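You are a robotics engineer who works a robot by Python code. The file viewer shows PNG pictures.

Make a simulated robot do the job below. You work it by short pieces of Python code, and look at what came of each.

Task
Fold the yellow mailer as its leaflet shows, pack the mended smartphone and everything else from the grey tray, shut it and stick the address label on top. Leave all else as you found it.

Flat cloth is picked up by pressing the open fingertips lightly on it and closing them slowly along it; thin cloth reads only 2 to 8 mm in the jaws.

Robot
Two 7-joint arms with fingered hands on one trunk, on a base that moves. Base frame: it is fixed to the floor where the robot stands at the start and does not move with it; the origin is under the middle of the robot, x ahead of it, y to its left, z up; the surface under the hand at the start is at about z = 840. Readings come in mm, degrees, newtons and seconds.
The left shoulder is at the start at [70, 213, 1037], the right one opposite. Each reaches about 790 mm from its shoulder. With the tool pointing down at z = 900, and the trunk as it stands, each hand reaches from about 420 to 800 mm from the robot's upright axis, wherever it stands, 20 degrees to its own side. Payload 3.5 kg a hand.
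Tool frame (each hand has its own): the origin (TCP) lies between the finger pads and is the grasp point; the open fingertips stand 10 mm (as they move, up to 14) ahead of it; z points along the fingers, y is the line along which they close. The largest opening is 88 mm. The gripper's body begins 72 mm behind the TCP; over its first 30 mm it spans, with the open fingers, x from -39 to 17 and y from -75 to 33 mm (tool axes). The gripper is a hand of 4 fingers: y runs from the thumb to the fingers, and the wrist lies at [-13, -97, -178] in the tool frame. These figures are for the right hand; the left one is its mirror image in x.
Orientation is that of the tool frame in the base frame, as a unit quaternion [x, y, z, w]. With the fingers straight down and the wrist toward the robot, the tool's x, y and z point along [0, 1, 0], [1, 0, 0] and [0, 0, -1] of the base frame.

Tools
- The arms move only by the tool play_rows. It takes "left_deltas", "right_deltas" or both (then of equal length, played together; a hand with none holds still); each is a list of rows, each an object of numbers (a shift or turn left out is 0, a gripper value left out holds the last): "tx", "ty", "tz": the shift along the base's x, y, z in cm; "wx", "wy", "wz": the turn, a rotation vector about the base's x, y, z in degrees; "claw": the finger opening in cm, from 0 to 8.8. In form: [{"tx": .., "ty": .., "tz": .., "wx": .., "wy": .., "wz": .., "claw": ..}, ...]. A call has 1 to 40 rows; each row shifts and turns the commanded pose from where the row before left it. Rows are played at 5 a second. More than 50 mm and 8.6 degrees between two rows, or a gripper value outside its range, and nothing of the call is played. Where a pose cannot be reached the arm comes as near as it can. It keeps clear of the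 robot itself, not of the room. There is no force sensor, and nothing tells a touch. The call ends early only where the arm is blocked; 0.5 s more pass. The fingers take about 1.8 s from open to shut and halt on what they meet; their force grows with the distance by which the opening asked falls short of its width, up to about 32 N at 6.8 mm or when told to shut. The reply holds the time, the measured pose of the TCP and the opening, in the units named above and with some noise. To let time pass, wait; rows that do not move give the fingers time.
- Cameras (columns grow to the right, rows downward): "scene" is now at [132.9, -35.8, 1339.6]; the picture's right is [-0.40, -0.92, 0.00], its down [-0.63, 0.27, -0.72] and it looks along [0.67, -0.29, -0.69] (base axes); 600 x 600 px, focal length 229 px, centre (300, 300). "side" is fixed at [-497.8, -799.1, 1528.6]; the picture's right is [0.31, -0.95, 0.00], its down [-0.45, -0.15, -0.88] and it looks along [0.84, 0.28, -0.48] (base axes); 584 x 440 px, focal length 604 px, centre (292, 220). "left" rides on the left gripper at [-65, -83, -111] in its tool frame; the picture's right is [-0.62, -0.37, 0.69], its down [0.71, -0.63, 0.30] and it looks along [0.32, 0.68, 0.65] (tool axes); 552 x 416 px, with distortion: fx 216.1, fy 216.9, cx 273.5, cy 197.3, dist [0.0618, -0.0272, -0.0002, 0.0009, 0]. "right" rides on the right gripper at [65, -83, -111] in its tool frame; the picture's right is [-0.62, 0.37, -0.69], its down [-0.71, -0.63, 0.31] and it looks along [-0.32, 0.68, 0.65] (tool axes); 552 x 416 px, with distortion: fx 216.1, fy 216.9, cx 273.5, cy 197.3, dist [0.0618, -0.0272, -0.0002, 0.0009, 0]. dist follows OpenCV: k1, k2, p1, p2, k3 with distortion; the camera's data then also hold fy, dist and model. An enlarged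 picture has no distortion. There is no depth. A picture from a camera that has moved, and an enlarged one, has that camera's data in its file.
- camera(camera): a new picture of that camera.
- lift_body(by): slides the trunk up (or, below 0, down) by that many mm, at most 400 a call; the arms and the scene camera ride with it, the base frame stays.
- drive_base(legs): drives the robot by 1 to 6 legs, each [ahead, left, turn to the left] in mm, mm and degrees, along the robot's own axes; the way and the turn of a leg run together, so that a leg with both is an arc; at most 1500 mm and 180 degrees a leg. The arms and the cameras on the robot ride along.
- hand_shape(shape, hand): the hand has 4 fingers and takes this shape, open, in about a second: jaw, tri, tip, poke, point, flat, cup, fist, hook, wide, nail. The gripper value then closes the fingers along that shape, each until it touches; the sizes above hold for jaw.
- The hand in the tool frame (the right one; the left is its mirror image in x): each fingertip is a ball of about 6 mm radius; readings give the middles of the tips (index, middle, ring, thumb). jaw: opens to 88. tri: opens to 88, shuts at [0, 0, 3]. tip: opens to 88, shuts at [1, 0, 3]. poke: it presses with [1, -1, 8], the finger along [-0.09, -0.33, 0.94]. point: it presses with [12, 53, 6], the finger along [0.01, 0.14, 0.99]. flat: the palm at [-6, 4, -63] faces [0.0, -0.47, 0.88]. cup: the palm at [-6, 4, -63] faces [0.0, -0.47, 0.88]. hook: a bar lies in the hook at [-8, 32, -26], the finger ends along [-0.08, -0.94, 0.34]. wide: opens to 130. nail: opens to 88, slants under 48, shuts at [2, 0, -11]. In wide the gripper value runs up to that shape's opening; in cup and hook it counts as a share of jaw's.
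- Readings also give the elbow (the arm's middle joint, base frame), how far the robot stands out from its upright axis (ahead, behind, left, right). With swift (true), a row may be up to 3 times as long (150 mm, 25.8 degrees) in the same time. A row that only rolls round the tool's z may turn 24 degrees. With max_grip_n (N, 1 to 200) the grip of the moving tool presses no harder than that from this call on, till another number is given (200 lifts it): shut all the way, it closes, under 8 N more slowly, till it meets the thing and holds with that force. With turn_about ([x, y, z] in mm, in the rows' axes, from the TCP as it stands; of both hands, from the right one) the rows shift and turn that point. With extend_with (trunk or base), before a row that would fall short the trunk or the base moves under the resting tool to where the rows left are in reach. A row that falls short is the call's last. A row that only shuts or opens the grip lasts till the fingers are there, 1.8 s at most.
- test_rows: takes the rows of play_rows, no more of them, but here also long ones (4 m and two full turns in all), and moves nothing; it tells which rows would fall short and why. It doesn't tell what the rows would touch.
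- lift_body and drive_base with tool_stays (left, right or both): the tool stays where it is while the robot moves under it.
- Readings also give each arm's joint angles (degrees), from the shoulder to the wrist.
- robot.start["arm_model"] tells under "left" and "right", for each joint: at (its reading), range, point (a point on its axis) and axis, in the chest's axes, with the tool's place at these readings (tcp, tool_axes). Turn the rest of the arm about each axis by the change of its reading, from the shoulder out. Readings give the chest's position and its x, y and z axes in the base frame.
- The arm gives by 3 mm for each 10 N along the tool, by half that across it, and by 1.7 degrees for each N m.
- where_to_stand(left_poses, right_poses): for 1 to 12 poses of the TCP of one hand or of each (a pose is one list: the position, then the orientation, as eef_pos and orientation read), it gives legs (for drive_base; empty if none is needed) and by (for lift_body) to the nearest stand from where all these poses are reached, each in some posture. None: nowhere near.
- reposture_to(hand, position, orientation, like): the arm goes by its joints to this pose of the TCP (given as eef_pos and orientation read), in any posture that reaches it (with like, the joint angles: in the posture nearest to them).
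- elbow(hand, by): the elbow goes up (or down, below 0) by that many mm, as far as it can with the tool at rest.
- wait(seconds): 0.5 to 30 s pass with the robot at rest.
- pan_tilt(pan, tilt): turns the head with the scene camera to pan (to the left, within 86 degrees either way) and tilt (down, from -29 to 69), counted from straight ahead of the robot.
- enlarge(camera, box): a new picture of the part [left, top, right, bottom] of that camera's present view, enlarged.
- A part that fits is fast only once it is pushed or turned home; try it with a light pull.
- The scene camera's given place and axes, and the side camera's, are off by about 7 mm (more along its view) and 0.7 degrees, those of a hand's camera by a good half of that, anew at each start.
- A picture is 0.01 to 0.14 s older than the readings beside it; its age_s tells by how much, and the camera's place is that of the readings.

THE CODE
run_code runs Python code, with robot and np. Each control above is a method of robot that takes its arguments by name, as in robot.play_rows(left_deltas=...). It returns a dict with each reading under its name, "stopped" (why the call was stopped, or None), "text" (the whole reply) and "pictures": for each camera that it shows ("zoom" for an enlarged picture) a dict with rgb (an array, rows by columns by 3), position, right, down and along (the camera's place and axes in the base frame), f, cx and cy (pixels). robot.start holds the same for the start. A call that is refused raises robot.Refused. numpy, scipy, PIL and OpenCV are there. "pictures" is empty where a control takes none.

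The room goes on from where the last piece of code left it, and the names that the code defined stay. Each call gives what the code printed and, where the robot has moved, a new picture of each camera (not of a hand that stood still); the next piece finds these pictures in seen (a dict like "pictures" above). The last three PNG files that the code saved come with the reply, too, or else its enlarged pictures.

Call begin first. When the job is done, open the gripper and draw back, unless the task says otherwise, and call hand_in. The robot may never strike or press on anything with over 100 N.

Request:
begin()

```text
The code runs in /workdir/runs/start0.
time: 0.0
left_eef_pos: [516.5, -18.8, 1099.3]
left_orientation: [0.707, 0.707, -0.001, -0.001]
left_finger_gap: 87.5
left_shape: jaw
left_fingertips: [[-4.6, 48.8, 2.0], [9.0, 49.9, 3.2], [22.6, 49.9, 0.3], [-0.1, -49.8, 0.8]]
left_joint angles: [157.2, -6.1, 49.5, 78.6, 51.8, -37.5, -3.3]
left_elbow: [200.9, 161.1, 1297.1]
right_eef_pos: [427.3, -364.4, 1089.4]
right_orientation: [0.707, 0.707, 0.0, 0.0]
right_finger_gap: 87.8
right_shape: jaw
right_fingertips: [[4.3, 49.0, 2.4], [-9.5, 50.0, 4.0], [-22.9, 49.6, -0.1], [0.2, -50.1, 0.8]]
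right_joint angles: [169.6, -9.4, -55.1, 107.6, -52.2, -32.4, -6.1]
right_elbow: [138.8, -190.2, 1324.6]
trunk travel left (down, up): [-600.0, 240.0]
robot x, y, heading: [-0.9, -3.4, 0.1]
stands out: [580.0, 265.0, 272.0, 417.0]
chest position: [1.2, -0.1, 1038.9]
chest axes: [[1.0, 0.0, -0.0012], [0.0, 1.0, 0.0006], [0.0012, -0.0006, 1.0]]
head pan, tilt: [-23.3, 43.5]
at 0 s; pictures: scene, right, left, side
```

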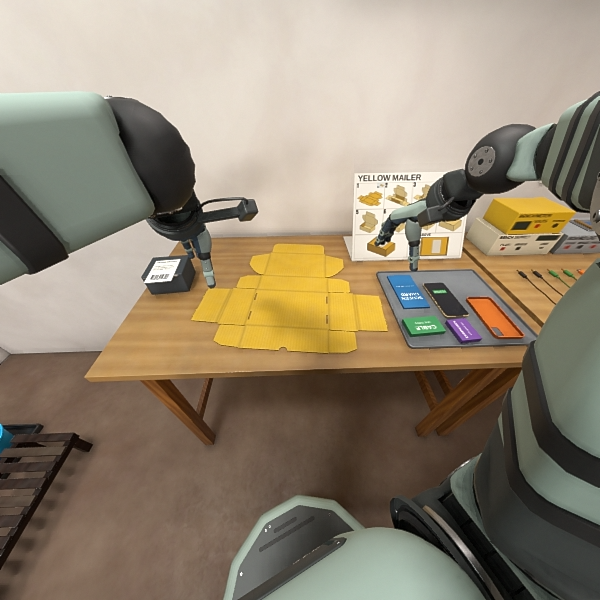

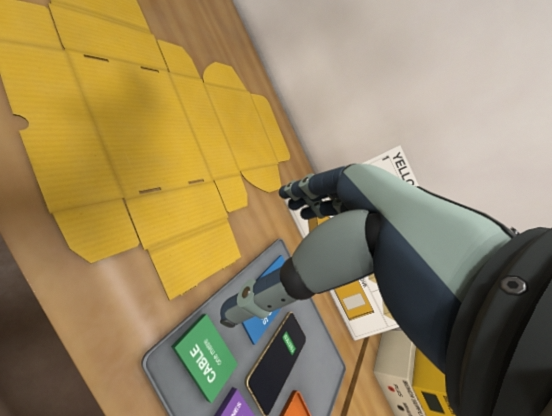

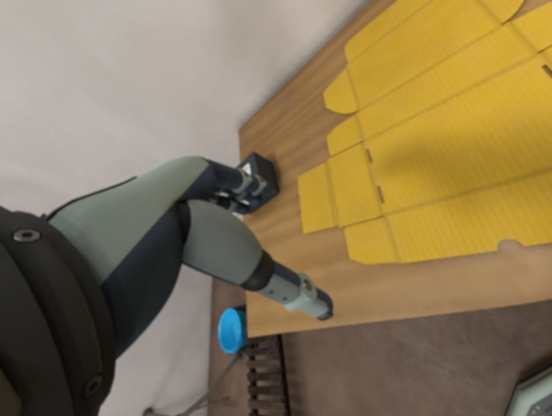

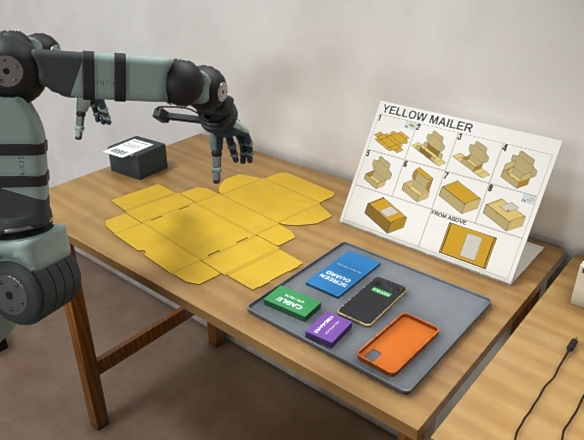

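```python
from PIL import Image
import cv2
def save(p,name,scale=1):
    im=Image.fromarray(p['rgb'] if isinstance(p,dict) else p)
    if scale!=1: im=im.resize((int(im.width*scale),int(im.height*scale)),Image.LANCZOS)
    im.save(name)
r=robot.enlarge(camera='side',box=[335,90,565,290])
print(r['text']); print(r['pictures']['zoom']['rgb'].shape)
save(r['pictures']['zoom'],'a.png')
r=robot.enlarge(camera='side',box=[360,110,460,200])
save(r['pictures']['zoom'],'b.png')
r=robot.enlarge(camera='side',box=[450,125,550,225])
save(r['pictures']['zoom'],'c.png')
print(robot.start.keys())
print(robot.start['arm_model'])
```

```text
2.20 times; it has an f, cx and cy of its own
(440, 584, 3)
dict_keys(['stopped', 'text', 'time', 'left_eef_pos', 'left_orientation', 'left_finger_gap', 'left_shape', 'left_fingertips', 'left_joint angles', 'left_elbow', 'right_eef_pos', 'right_orientation', 'right_finger_gap', 'right_shape', 'right_fingertips', 'right_joint angles', 'right_elbow', 'trunk travel left (down, up)', 'robot x, y, heading', 'stands out', 'chest position', 'chest axes', 'head pan, tilt', 'pictures', 'arm_model'])
{'left': {'at': [157.21, -6.06, 49.52, 78.59, 51.79, -37.54, -3.34], 'range': [[-66.0, 170.0], [-23.0, 147.0], [-147.0, 147.0], [2.0, 144.0], [-84.0, 84.0], [-115.0, 115.0], [-172.0, 172.0]], 'point': [[68.7, 146.0, -2.0], [68.7, 213.5, -2.1], [102.7, 204.2, 79.1], [198.5, 160.6, 259.2], [346.3, -7.0, 256.9], [415.9, -4.4, 237.7], [449.1, -4.4, 193.8]], 'axis': [[0.0, -1.0, 0.0006], [-0.9224, 0.0002, 0.3862], [-0.3841, 0.105, -0.9173], [0.7281, 0.6454, -0.231], [0.2641, 0.0468, 0.9633], [0.0466, -0.9983, 0.0357], [-0.6029, 0.0004, 0.7978]], 'slides': [False, False, False, False, False, False, False], 'tcp': [513.1, -17.1, 60.0], 'tool_axes': [[-0.0001, 1.0, -0.0006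], [1.0, 0.0001, 0.0014], [0.0014, -0.0006, -1.0]]}, 'right': {'at': [169.56, -9.35, -55.14, 107.59, -52.24, -32.42, -6.11], 'range': [[-66.0, 170.0], [-23.0, 147.0], [-147.0, 147.0], [2.0, 144.0], [-84.0, 84.0], [-115.0, 115.0], [-172.0, 172.0]], 'point': [[68.7, -144.8, -1.9], [68.7, -212.3, -1.8], [84.4, -197.8, 84.1], [138.1, -187.6, 285.4], [260.0, -372.1, 253.5], [327.6, -376.2, 228.1], [360.8, -376.2, 184.2]], 'axis': [[0.0, -1.0, 0.0006], [0.9837, -0.0001, -0.1799], [0.1775, 0.1631, 0.9705], [0.7904, 0.5639, -0.2393], [-0.3464, 0.0891, -0.9339], [-0.0846, -0.9944, -0.0635], [0.6029, -0.0003, -0.7978]], 'slides': [False, False, False, False, False, False, False], 'tcp': [424.7, -363.7, 50.4], 'tool_axes': [[-0.0003, 1.0, -0.0007], [1.0, 0.0003, 0.0014], [0.0014, -0.0007, -1.0]]}}
at 0 s; pictures: a.png, b.png, c.png
```

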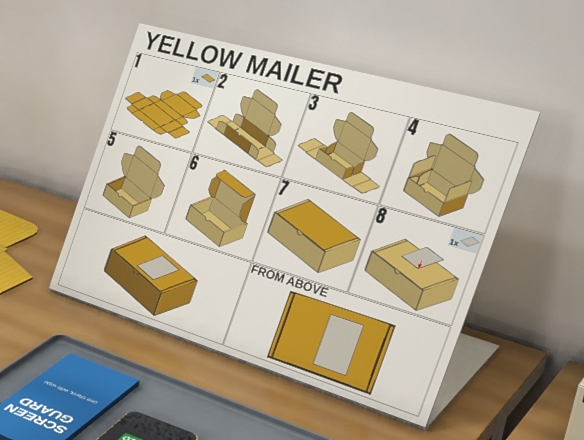

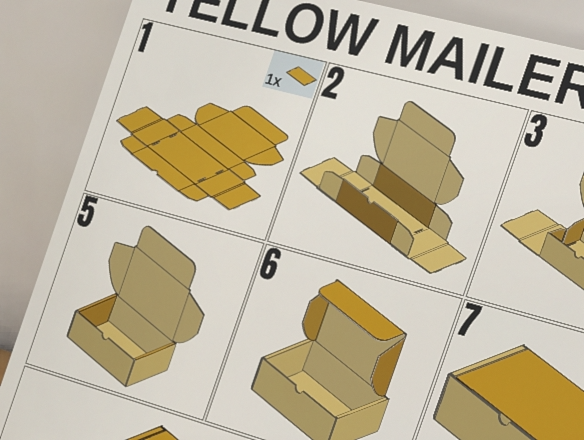

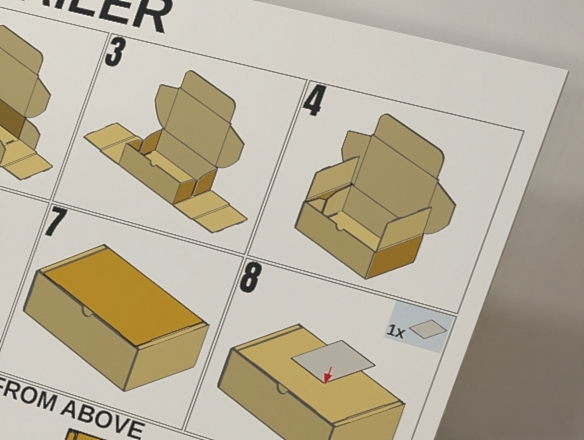

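```python
r=robot.enlarge(camera='side',box=[405,118,500,190])
save(r['pictures']['zoom'],'a.png',1.6)
r=robot.enlarge(camera='side',box=[355,150,450,222])
save(r['pictures']['zoom'],'b.png',1.6)
r=robot.enlarge(camera='side',box=[435,165,535,275])
save(r['pictures']['zoom'],'c.png',1.6)
```

```text
at 0 s; pictures: a.png, b.png, c.png
```

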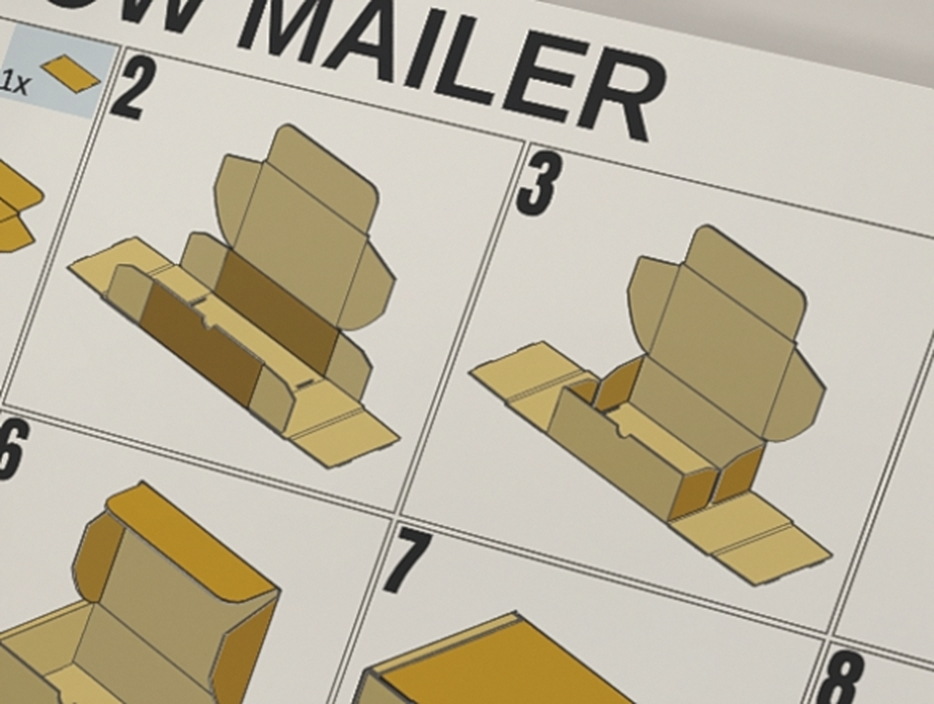

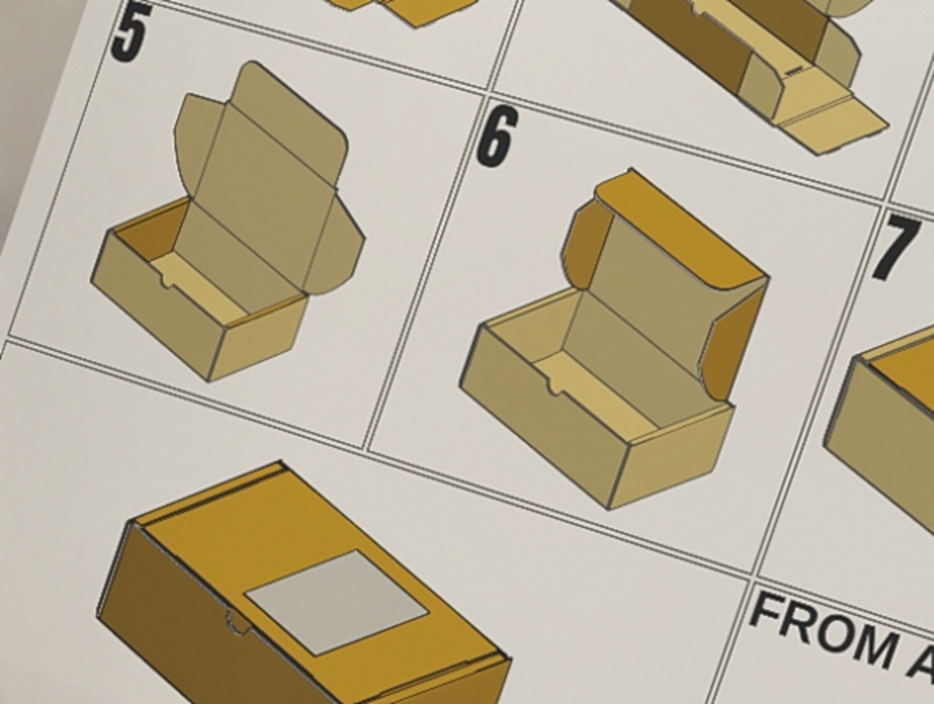

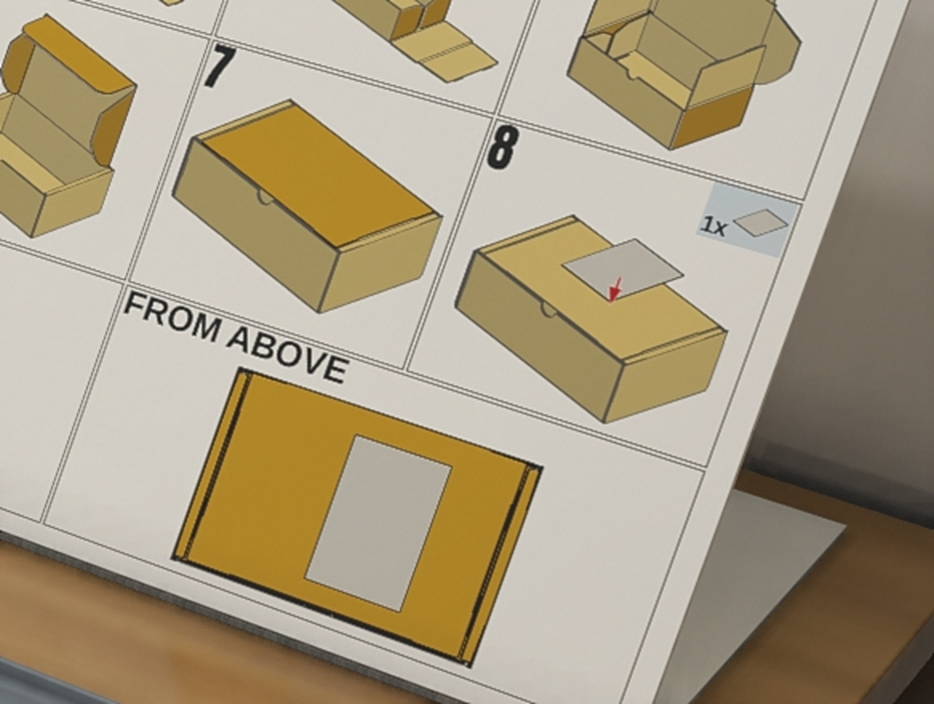

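```python
r=robot.enlarge(camera='scene',box=[185,200,395,410]); Z1=r['pictures']['zoom']
save(Z1,'a.png',1.6)
r=robot.enlarge(camera='scene',box=[370,220,545,395]); Z2=r['pictures']['zoom']
save(Z2,'b.png',1.6)
r=robot.enlarge(camera='scene',box=[120,225,220,325]); Z3=r['pictures']['zoom']
save(Z3,'c.png',1.4)
print({k:v for k,v in Z1.items() if k!='rgb'})
```

```text
{'position': array([ 132.9,  -35.8, 1339.6]), 'right': array([-0.3957, -0.9184,  0.    ]), 'down': array([-0.6331,  0.2729, -0.7244]), 'along': array([ 0.6653, -0.2866, -0.6894]), 'f': 653.7, 'cx': 328.6, 'cy': 285.7, 'age_s': 0.105}
at 0 s; pictures: a.png, b.png, c.png
```

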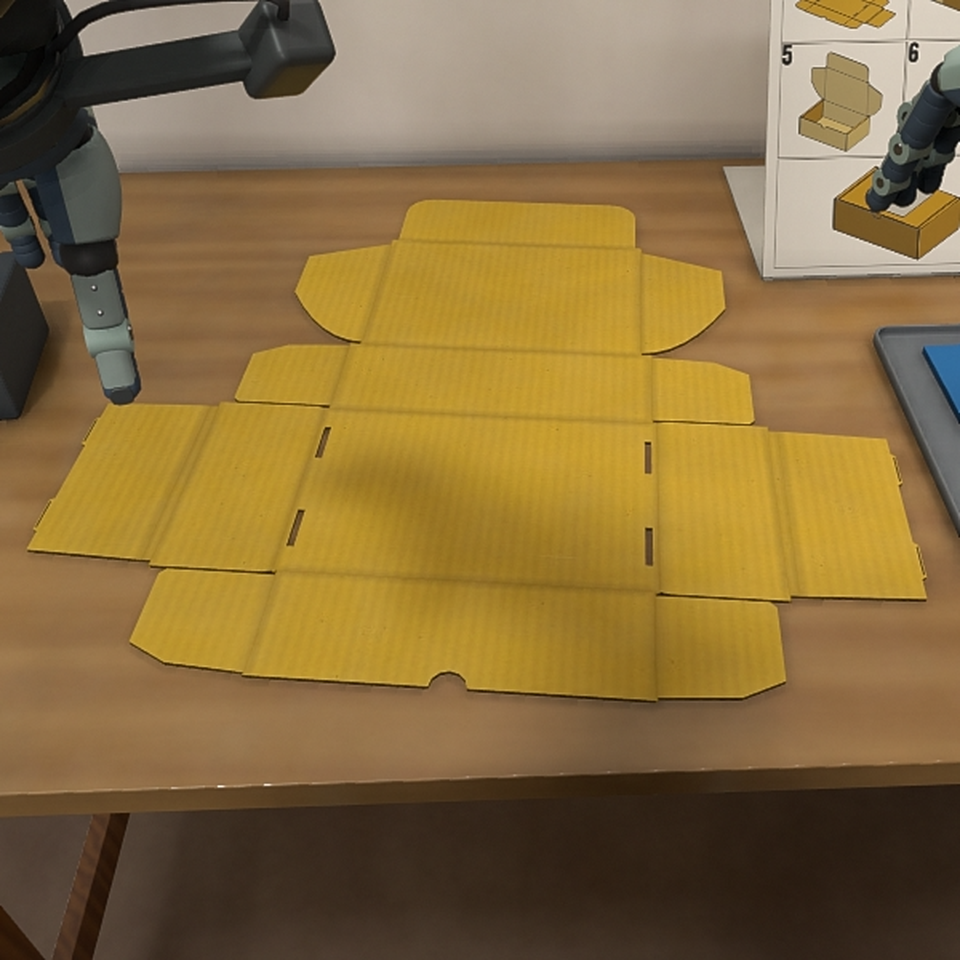

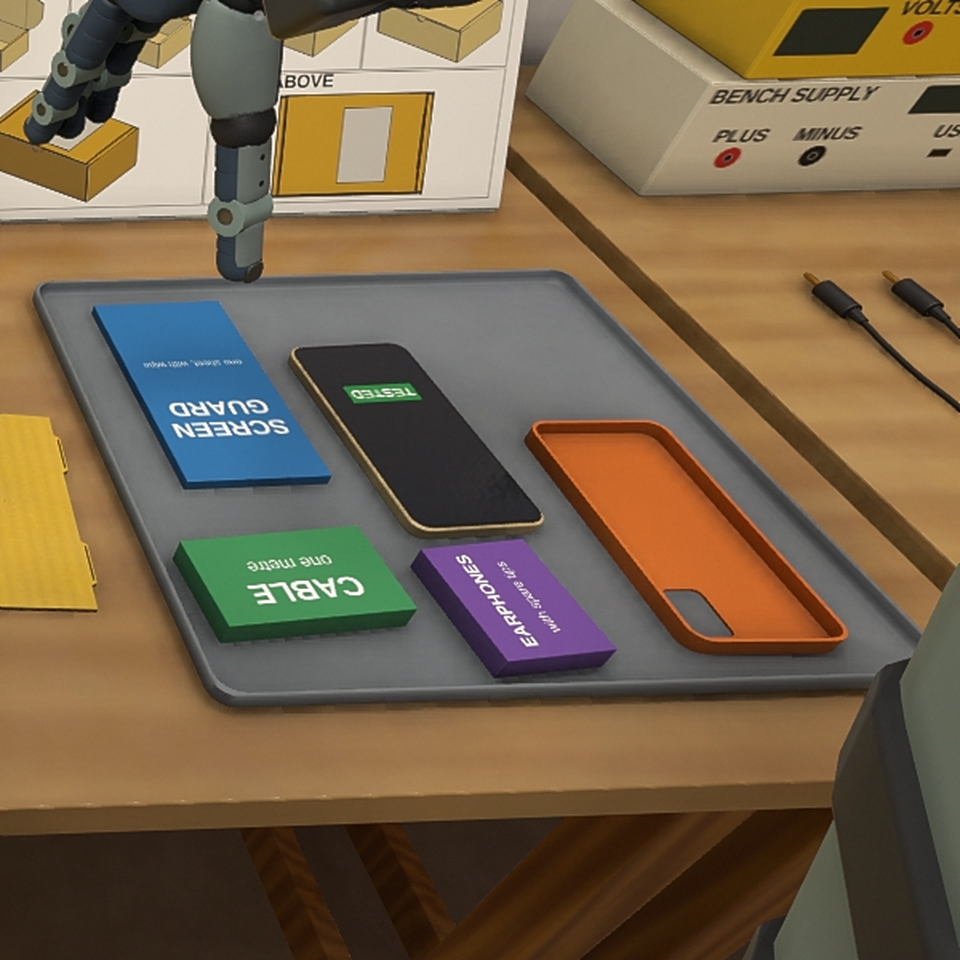

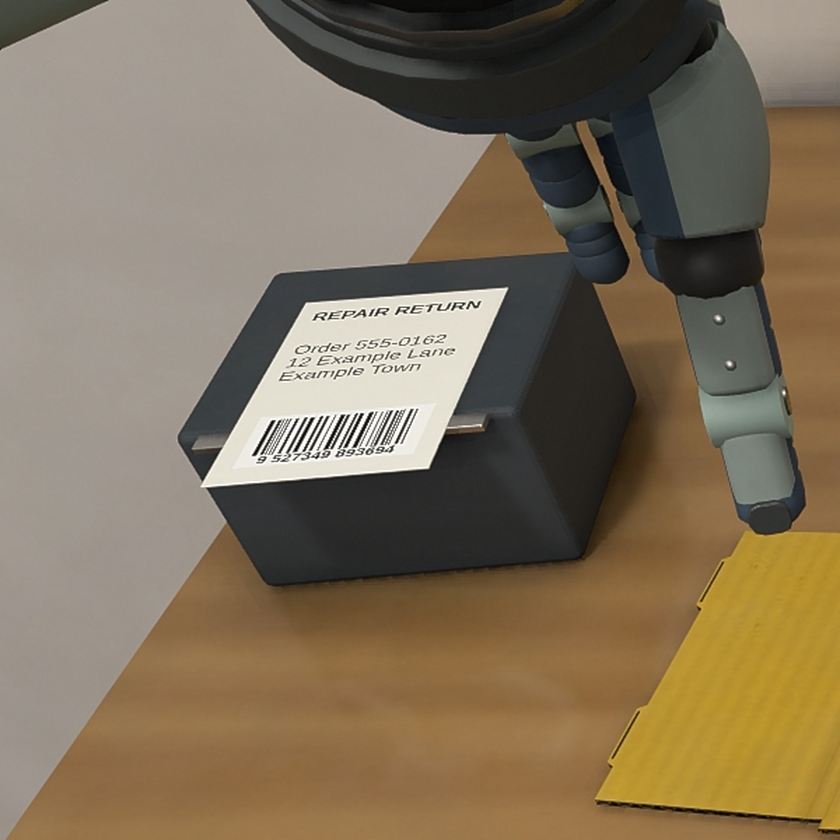

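```python
from scipy.spatial.transform import Rotation as Rot
np.set_printoptions(precision=1,suppress=True,linewidth=160)
def camR(p): return np.array([p['right'],p['down'],p['along']],float)
def Kof(p): return np.array([[p['f'],0,p['cx']],[0,p.get('fy',p['f']),p['cy']],[0,0,1.]])
def ray(p,u,v):
    if p.get('dist') is not None:
        xy=cv2.undistortPoints(np.array([[[u,v]]],float),Kof(p),np.array(p['dist'],float))[0,0]
    else: xy=[(u-p['cx'])/p['f'],(v-p['cy'])/p.get('fy',p['f'])]
    d=camR(p).T@np.array([xy[0],xy[1],1.]); return np.array(p['position'],float),d/np.linalg.norm(d)
def onz(p,u,v,z):
    o,d=ray(p,u,v); return o+d*(z-o[2])/d[2]
def proj(p,P):
    P=np.atleast_2d(np.array(P,float)); c=(P-np.array(p['position']))@camR(p).T
    x=c[:,0]/c[:,2]; y=c[:,1]/c[:,2]
    if p.get('dist') is not None:
        k1,k2,p1,p2,k3=p['dist']; r2=x*x+y*y; r2=np.minimum(r2,3.0); k=1+k1*r2+k2*r2**2+k3*r2**3
        x,y=x*k+2*p1*x*y+p2*(r2+2*x*x),y*k+p1*(r2+2*y*y)+2*p2*x*y
    uv=np.stack([x*p['f']+p['cx'],y*p.get('fy',p['f'])+p['cy']],1); uv[c[:,2]<=0]=-1e4
    return uv
def tri(*obs):
    A=np.zeros((3,3));b=np.zeros(3);rs=[]
    for p,u,v in obs:
        o,d=ray(p,u,v);M=np.eye(3)-np.outer(d,d);A+=M;b+=M@o;rs.append((o,M))
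    X=np.linalg.solve(A,b); return X,[round(float(np.linalg.norm(M@(X-o))),1) for o,M in rs]
def ortho(p,z,xr,yr,s=1.5,grid=50):
    xs=np.arange(xr[1],xr[0],-1/s); ys=np.arange(yr[1],yr[0],-1/s)
    X,Y=np.meshgrid(xs,ys,indexing='ij'); uv=proj(p,np.stack([X.ravel(),Y.ravel(),np.full(X.size,z)],1)).astype(np.float32)
    im=cv2.remap(p['rgb'],uv[:,0].reshape(X.shape),uv[:,1].reshape(X.shape),cv2.INTER_CUBIC).copy()
    if grid:
        for x in range(int(np.ceil(xr[0]/grid)*grid),int(xr[1]),grid):
            v=int(round((xr[1]-x)*s)); cv2.line(im,(0,v),(12,v),(255,0,0),1); cv2.putText(im,str(x),(14,v+4),0,0.4,(255,255,255),1)
            for y in range(int(np.ceil(yr[0]/grid)*grid),int(yr[1]),grid):
                u=int(round((yr[1]-y)*s)); cv2.drawMarker(im,(u,v),(255,0,0),cv2.MARKER_CROSS,5,1)
        for y in range(int(np.ceil(yr[0]/grid)*grid),int(yr[1]),grid):
            u=int(round((yr[1]-y)*s)); cv2.putText(im,str(y),(u-12,12),0,0.4,(255,255,255),1)
    return im
S=robot.start['pictures']
print({k:v for k,v in S['left'].items() if k!='rgb'})
save(ortho(Z1,840,(250,950),(-650,150),1.3),'a.png')
r=robot.enlarge(camera='side',box=[90,120,350,320]); Z4=r['pictures']['zoom']
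save(Z4,'b.png',1.6)
save(ortho(Z4,840,(250,950),(-650,150),1.3),'c.png')
```

```text
{'position': array([ 433.2,  -84.2, 1213. ]), 'right': array([-0.4, -0.6, -0.7]), 'down': array([-0.6,  0.7, -0.3]), 'along': array([ 0.7,  0.3, -0.7]), 'f': 216.1, 'cx': 273.5, 'cy': 197.3, 'fy': 216.9, 'dist': array([ 0.1, -0. , -0. ,  0. ,  0. ]), 'model': 'radial', 'age_s': 0.117}
at 0 s; pictures: a.png, b.png, c.png
```

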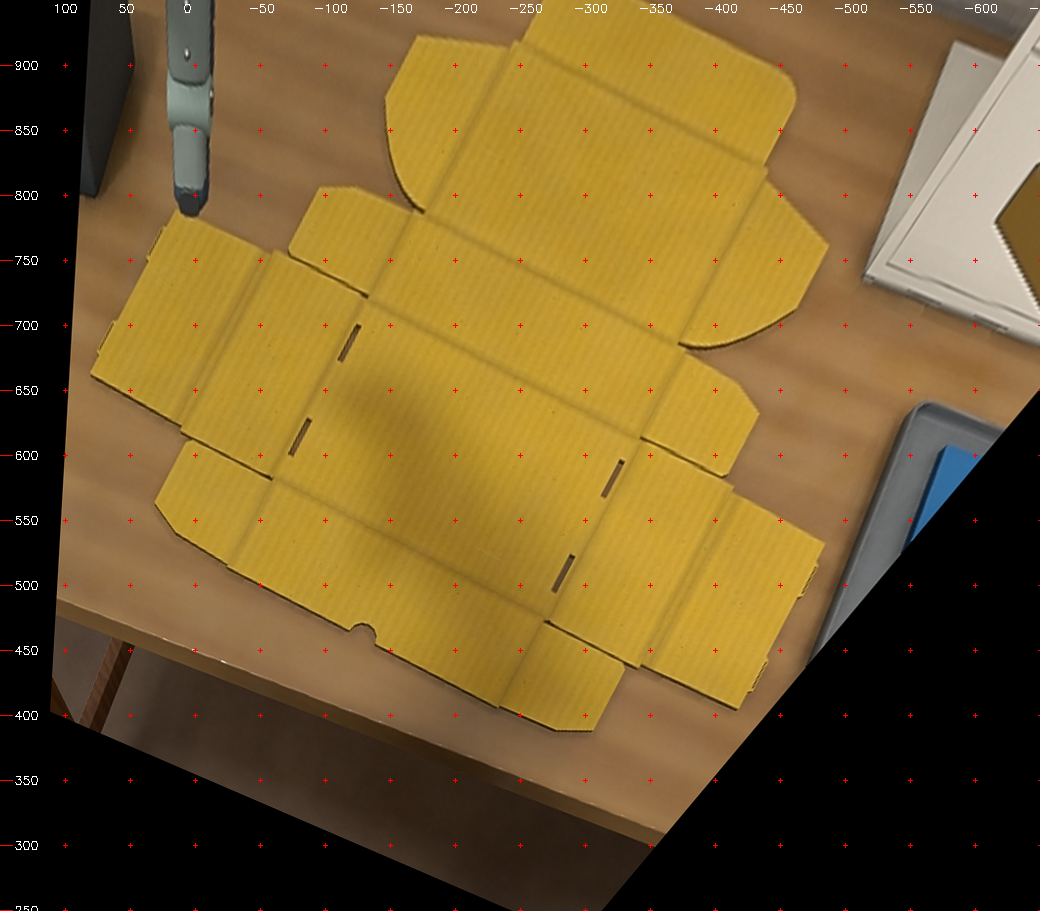

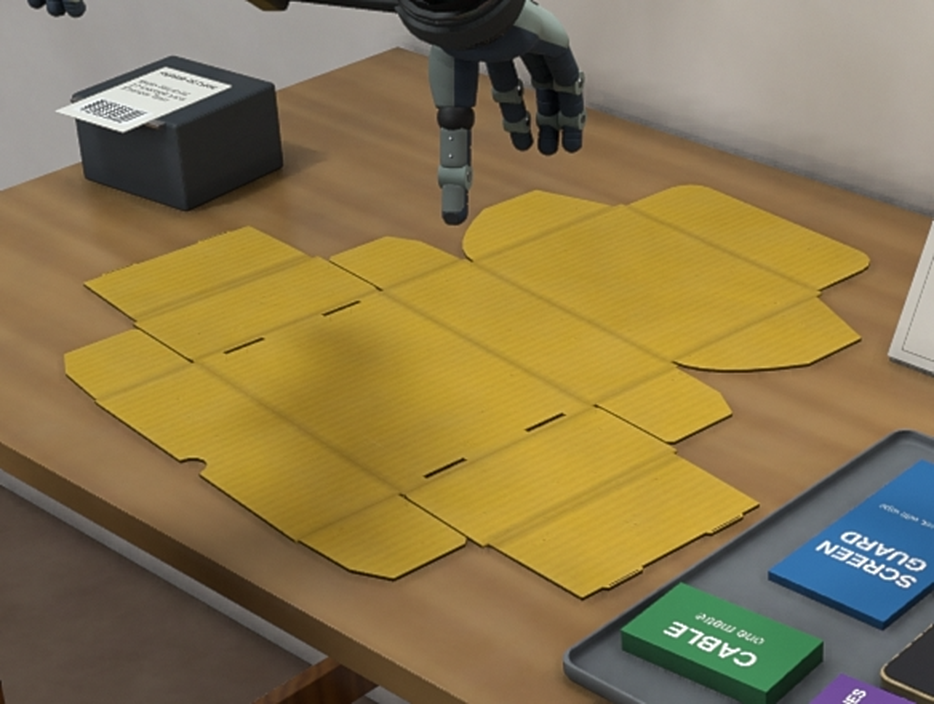

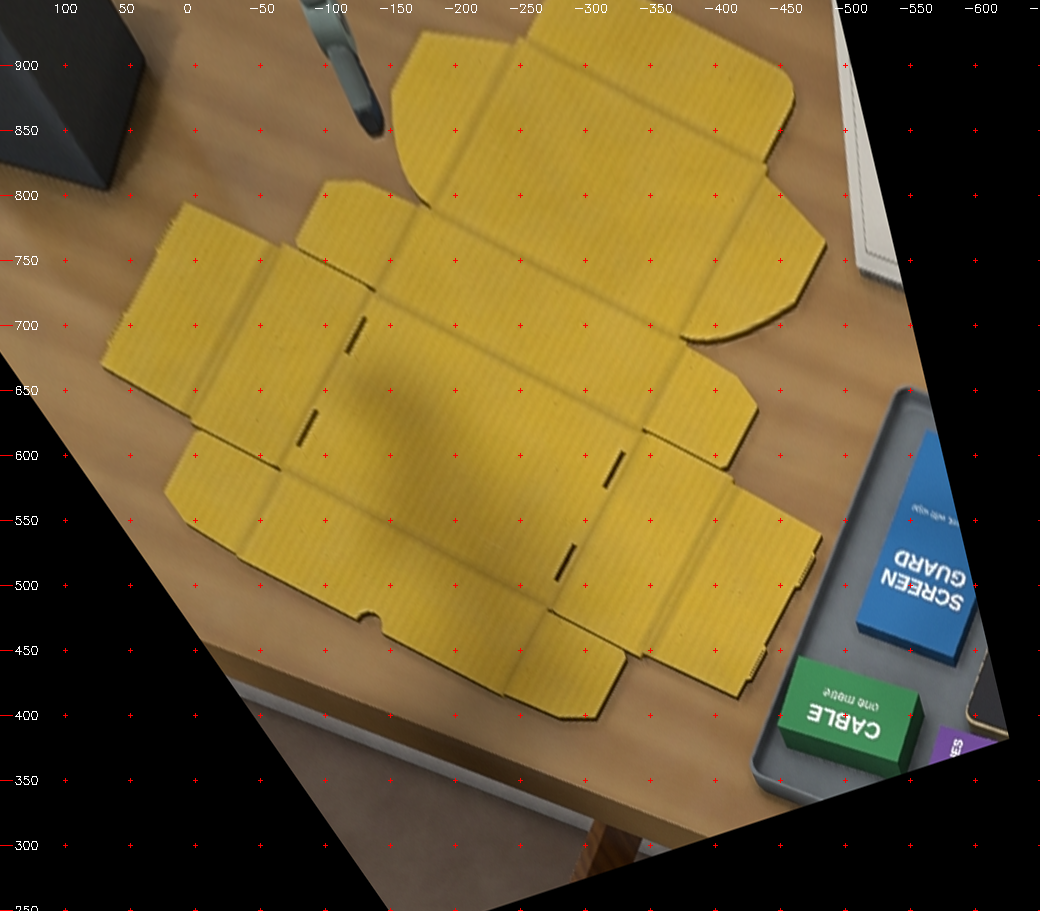

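```python
import time,datetime
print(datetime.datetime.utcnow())
r=robot.pan_tilt(pan=-60,tilt=45); save(r['pictures']['scene'],'a.png',1.3)
r=robot.pan_tilt(pan=30,tilt=65); save(r['pictures']['scene'],'b.png',1.0)
r=robot.pan_tilt(pan=-23.3,tilt=43.5)
print(r['text'])
```

```text
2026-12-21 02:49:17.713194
Traceback (most recent call last):
  File "code5", line 4, in <module>
    r=robot.pan_tilt(pan=-60,tilt=45); save(r['pictures']['scene'],'a.png',1.3)
                                            ~~~~~~~~~~~~~^^^^^^^^^
KeyError: 'scene'
at 1 s; pictures: scene, side
```

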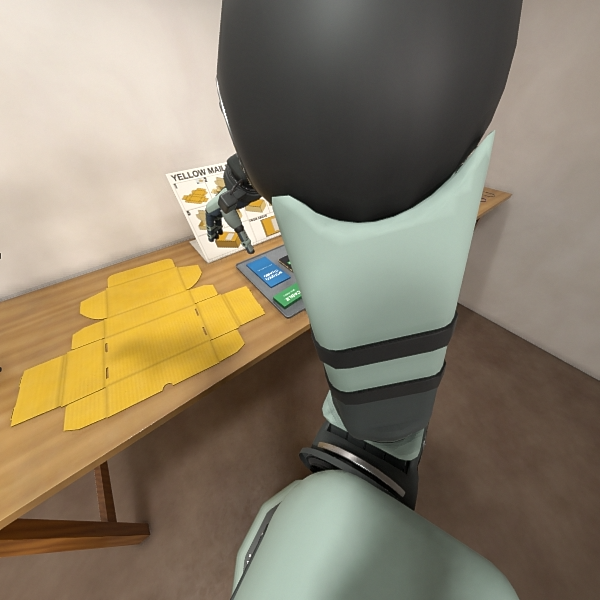

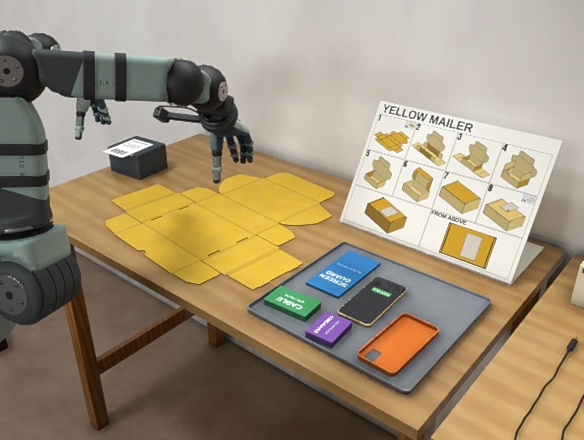

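```python
r=robot.pan_tilt(pan=20,tilt=65); p=robot.camera(camera='scene')['pictures']['scene']; save(p,'a.png')
r=robot.pan_tilt(pan=0,tilt=45)
print(r['text'])
AM=robot.start['arm_model']
def fk_chest(h,q):
    m=AM[h]; R=np.eye(3); t=np.zeros(3); pts=[]
    for i in range(7):
        a=np.array(m['axis'][i]); a=a/np.linalg.norm(a); p=np.array(m['point'][i])
        pts.append(R@p+t)
        Ri=Rot.from_rotvec(a*np.radians(q[i]-m['at'][i])).as_matrix()
        t=R@(p-Ri@p)+t; R=R@Ri
    return R@np.array(m['tcp'])+t, R@np.array(m['tool_axes']).T, np.array(pts)
for h in ('left','right'):
    p,R,pts=fk_chest(h,AM[h]['at']); print((pts-p)@R)
```

```text
time: 4.6
left_eef_pos: [516.1, -18.8, 1099.4]
left_orientation: [0.707, 0.707, 0.0, -0.002]
left_finger_gap: 87.5
left_shape: jaw
left_fingertips: [[-4.6, 48.8, 2.0], [9.0, 49.9, 3.2], [22.6, 49.9, 0.3], [-0.1, -49.8, 0.8]]
left_joint angles: [157.2, -6.1, 49.5, 78.6, 51.8, -37.7, -3.4]
left_elbow: [200.9, 161.1, 1297.1]
right_eef_pos: [427.5, -364.4, 1089.3]
right_orientation: [0.707, 0.707, 0.001, 0.0]
right_finger_gap: 87.8
right_shape: jaw
right_fingertips: [[4.3, 49.0, 2.4], [-9.5, 50.0, 4.0], [-22.9, 49.6, -0.1], [0.2, -50.1, 0.8]]
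right_joint angles: [169.5, -9.3, -55.1, 107.5, -52.2, -32.5, -6.1]
right_elbow: [141.8, -190.1, 1322.4]
trunk travel left (down, up): [-600.0, 240.0]
robot x, y, heading: [-0.9, -3.4, 0.1]
stands out: [579.0, 265.0, 272.0, 417.0]
chest position: [1.2, -0.1, 1038.9]
chest axes: [[1.0, 0.0, -0.0012], [0.0, 1.0, 0.0006], [0.0012, -0.0006, 1.0]]
head pan, tilt: [0.1, 45.1]
[[ 163.2 -444.5   61.3]
 [ 230.7 -444.5   61.3]
 [ 221.3 -410.4  -19.8]
 [ 177.6 -314.3 -199.7]
 [  10.  -166.5 -197.1]
 [  12.6  -96.9 -177.8]
 [  12.6  -63.8 -133.9]]
[[ 219.  -356.    51.6]
 [ 151.5 -356.    51.6]
 [ 166.  -340.2  -34.3]
 [ 176.  -286.2 -235.5]
 [  -8.5 -164.4 -203.3]
 [ -12.6  -96.9 -177.8]
 [ -12.6  -63.7 -133.9]]
at 5 s; pictures: scene, side, a.png
```

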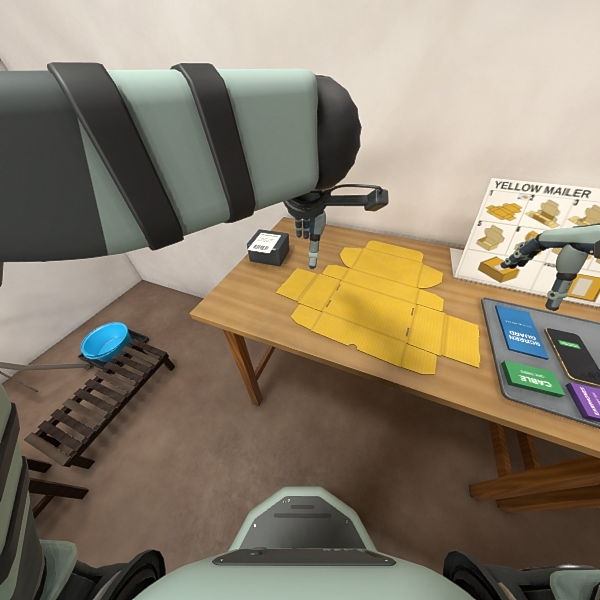

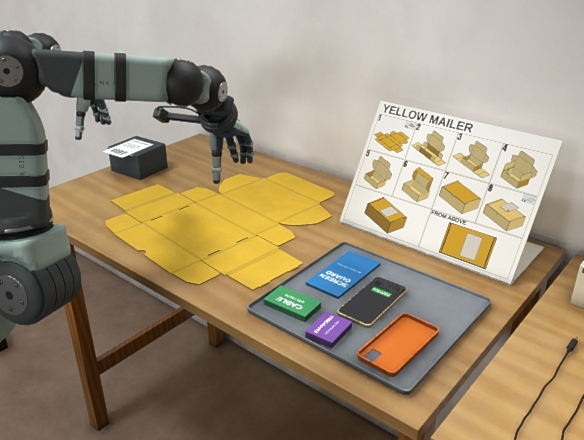

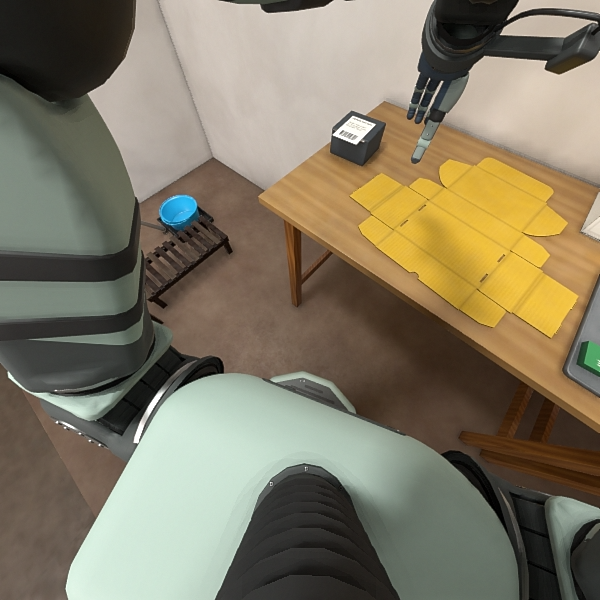

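```python
ST={}
def upd(r):
    for k,v in r.items():
        if k not in('pictures','text'): ST[k]=v
    if r.get('stopped'): print('STOPPED:',r['stopped'])
    return r
def pose(h): return np.array(ST[h+'_eef_pos'],float),Rot.from_quat(ST[h+'_orientation']).as_matrix()
def tips(h):
    p,R=pose(h); return p+np.array(ST[h+'_fingertips'])@R.T
def pic(c='scene'): return robot.camera(camera=c)['pictures'][c]
def zoom(c,box): return robot.enlarge(camera=c,box=[float(b) for b in box])['pictures']['zoom']
r=upd(robot.lift_body(by=120))
r=upd(robot.drive_base(legs=[[15,40,0],[0,0,-25]]))
print(r['text'])
r=upd(robot.pan_tilt(pan=0,tilt=50))
```

```text
time: 8.9
left_eef_pos: [474.0, -196.0, 1219.8]
left_orientation: [0.844, 0.536, 0.0, -0.001]
left_finger_gap: 87.5
left_shape: jaw
left_fingertips: [[-4.6, 48.8, 2.0], [9.0, 49.9, 3.2], [22.6, 49.9, 0.3], [-0.1, -49.8, 0.8]]
left_joint angles: [157.5, -6.3, 49.1, 78.1, 51.6, -38.3, -3.5]
left_elbow: [263.0, 100.0, 1418.9]
right_eef_pos: [247.8, -471.4, 1210.5]
right_orientation: [0.844, 0.536, 0.0, -0.001]
right_finger_gap: 87.8
right_shape: jaw
right_fingertips: [[4.3, 49.0, 2.4], [-9.5, 50.0, 4.0], [-22.9, 49.6, -0.1], [0.2, -50.1, 0.8]]
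right_joint angles: [169.7, -9.3, -55.1, 107.0, -52.5, -32.9, -5.7]
right_elbow: [60.4, -190.4, 1441.3]
trunk travel left (down, up): [-717.0, 123.0]
robot x, y, heading: [13.9, 38.1, -24.9]
stands out: [580.0, 265.0, 272.0, 416.0]
chest position: [16.7, 39.3, 1156.7]
chest axes: [[0.9047, -0.4261, -0.0014], [0.4261, 0.9047, 0.0003], [0.0011, -0.0009, 1.0]]
head pan, tilt: [0.1, 45.1]
at 10 s; pictures: scene, right, left, side
```

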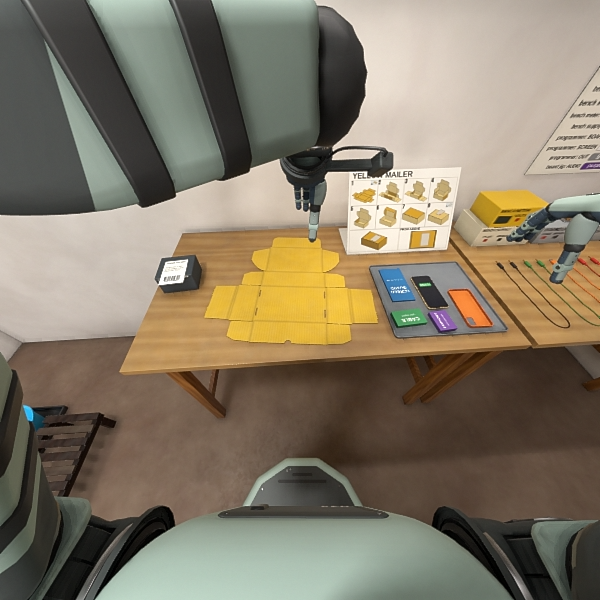

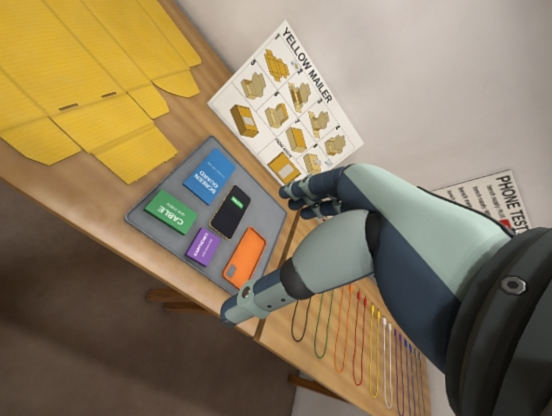

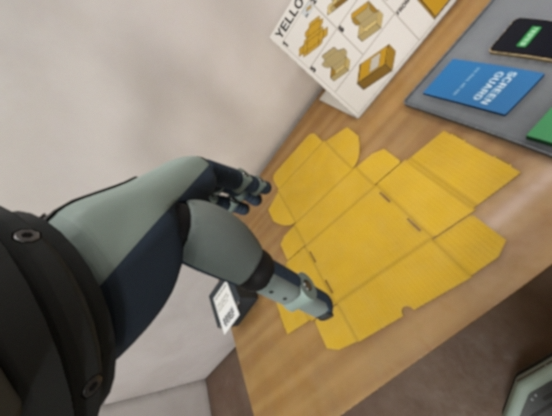

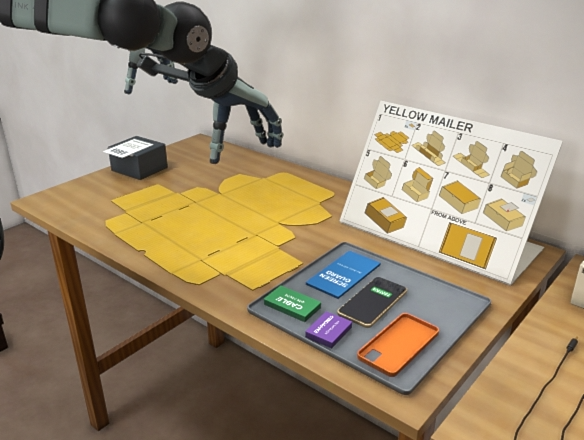

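```python
ims=[]
def shot(lbl):
    z=zoom('side',[195,70,315,170]); im=z['rgb'].copy(); cv2.putText(im,lbl,(5,20),0,0.7,(255,0,0),2); ims.append(im)
    print(lbl,ST['right_finger_gap'],ST['right_fingertips'])
def claw(h,mm,**k):
    return upd(robot.play_rows(**{h+'_deltas':[{'claw':mm/10}]},**k))
shot('jaw88')
claw('right',0); shot('jaw0')
upd(robot.hand_shape(shape='nail',hand='right')); shot('nail88')
claw('right',45); shot('nail45')
claw('right',20); shot('nail20')
claw('right',0); shot('nail0')
def mont(ims,n): 
    rows=[np.hstack(ims[i:i+n]+[np.zeros_like(ims[0])]*(n-len(ims[i:i+n]))) for i in range(0,len(ims),n)]
    return np.vstack(rows)
save(mont(ims,3),'a.png'); ims=[]
for s in ['poke','point','flat','hook','tip','fist']:
    upd(robot.hand_shape(shape=s,hand='right')); shot(s)
save(mont(ims,3),'b.png')
```

```text
jaw88 87.8 [[4.3, 49.0, 2.4], [-9.5, 50.0, 4.0], [-22.9, 49.6, -0.1], [0.2, -50.1, 0.8]]
jaw0 0.0 [[5.0, -1.4, 2.4], [-8.8, 0.3, 2.7], [-23.3, 2.6, -0.2], [-0.8, 5.4, -1.4]]
nail88 79.3 [[1.7, 46.0, 2.9], [-7.4, -4.4, -37.2], [-20.9, -7.0, -46.1], [-1.0, -39.4, 4.4]]
nail45 43.9 [[-0.2, 28.2, -11.4], [-6.6, -3.2, -39.7], [-21.7, -5.8, -46.2], [-0.2, -28.9, -11.3]]
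nail20 19.7 [[2.3, 15.7, -10.5], [-6.6, -3.2, -39.7], [-20.7, -5.6, -46.3], [2.8, -15.8, -12.0]]
nail0 0.0 [[3.3, 5.3, -9.9], [-7.1, -2.7, -38.9], [-20.5, -5.7, -46.6], [1.9, -6.2, -10.5]]
poke 0.0 [[2.8, -4.1, 1.1], [-8.3, -3.0, -34.2], [-21.4, -5.5, -41.6], [12.8, 3.8, -30.4]]
point 0.0 [[10.4, 52.3, 1.3], [-8.6, -6.0, -44.8], [-21.2, -8.5, -46.9], [15.3, 27.7, -23.3]]
flat 0.0 [[9.9, 78.8, -18.0], [-8.8, 84.2, -11.4], [-26.8, 76.2, -14.4], [34.1, 47.0, -39.8]]
hook 40.0 [[7.4, 29.7, -13.5], [-8.8, 33.0, -7.8], [-24.1, 29.8, -13.2], [39.2, 42.4, -36.2]]
tip 77.2 [[1.3, 47.4, 2.0], [-7.6, -2.4, -36.7], [-20.7, -3.8, -42.8], [8.0, -43.3, 2.7]]
fist 0.0 [[5.3, -5.5, -44.8], [-8.2, -5.3, -45.6], [-21.1, -8.2, -49.0], [17.8, 16.9, -14.9]]
at 29 s; pictures: scene, right, side, a.png, b.png
```

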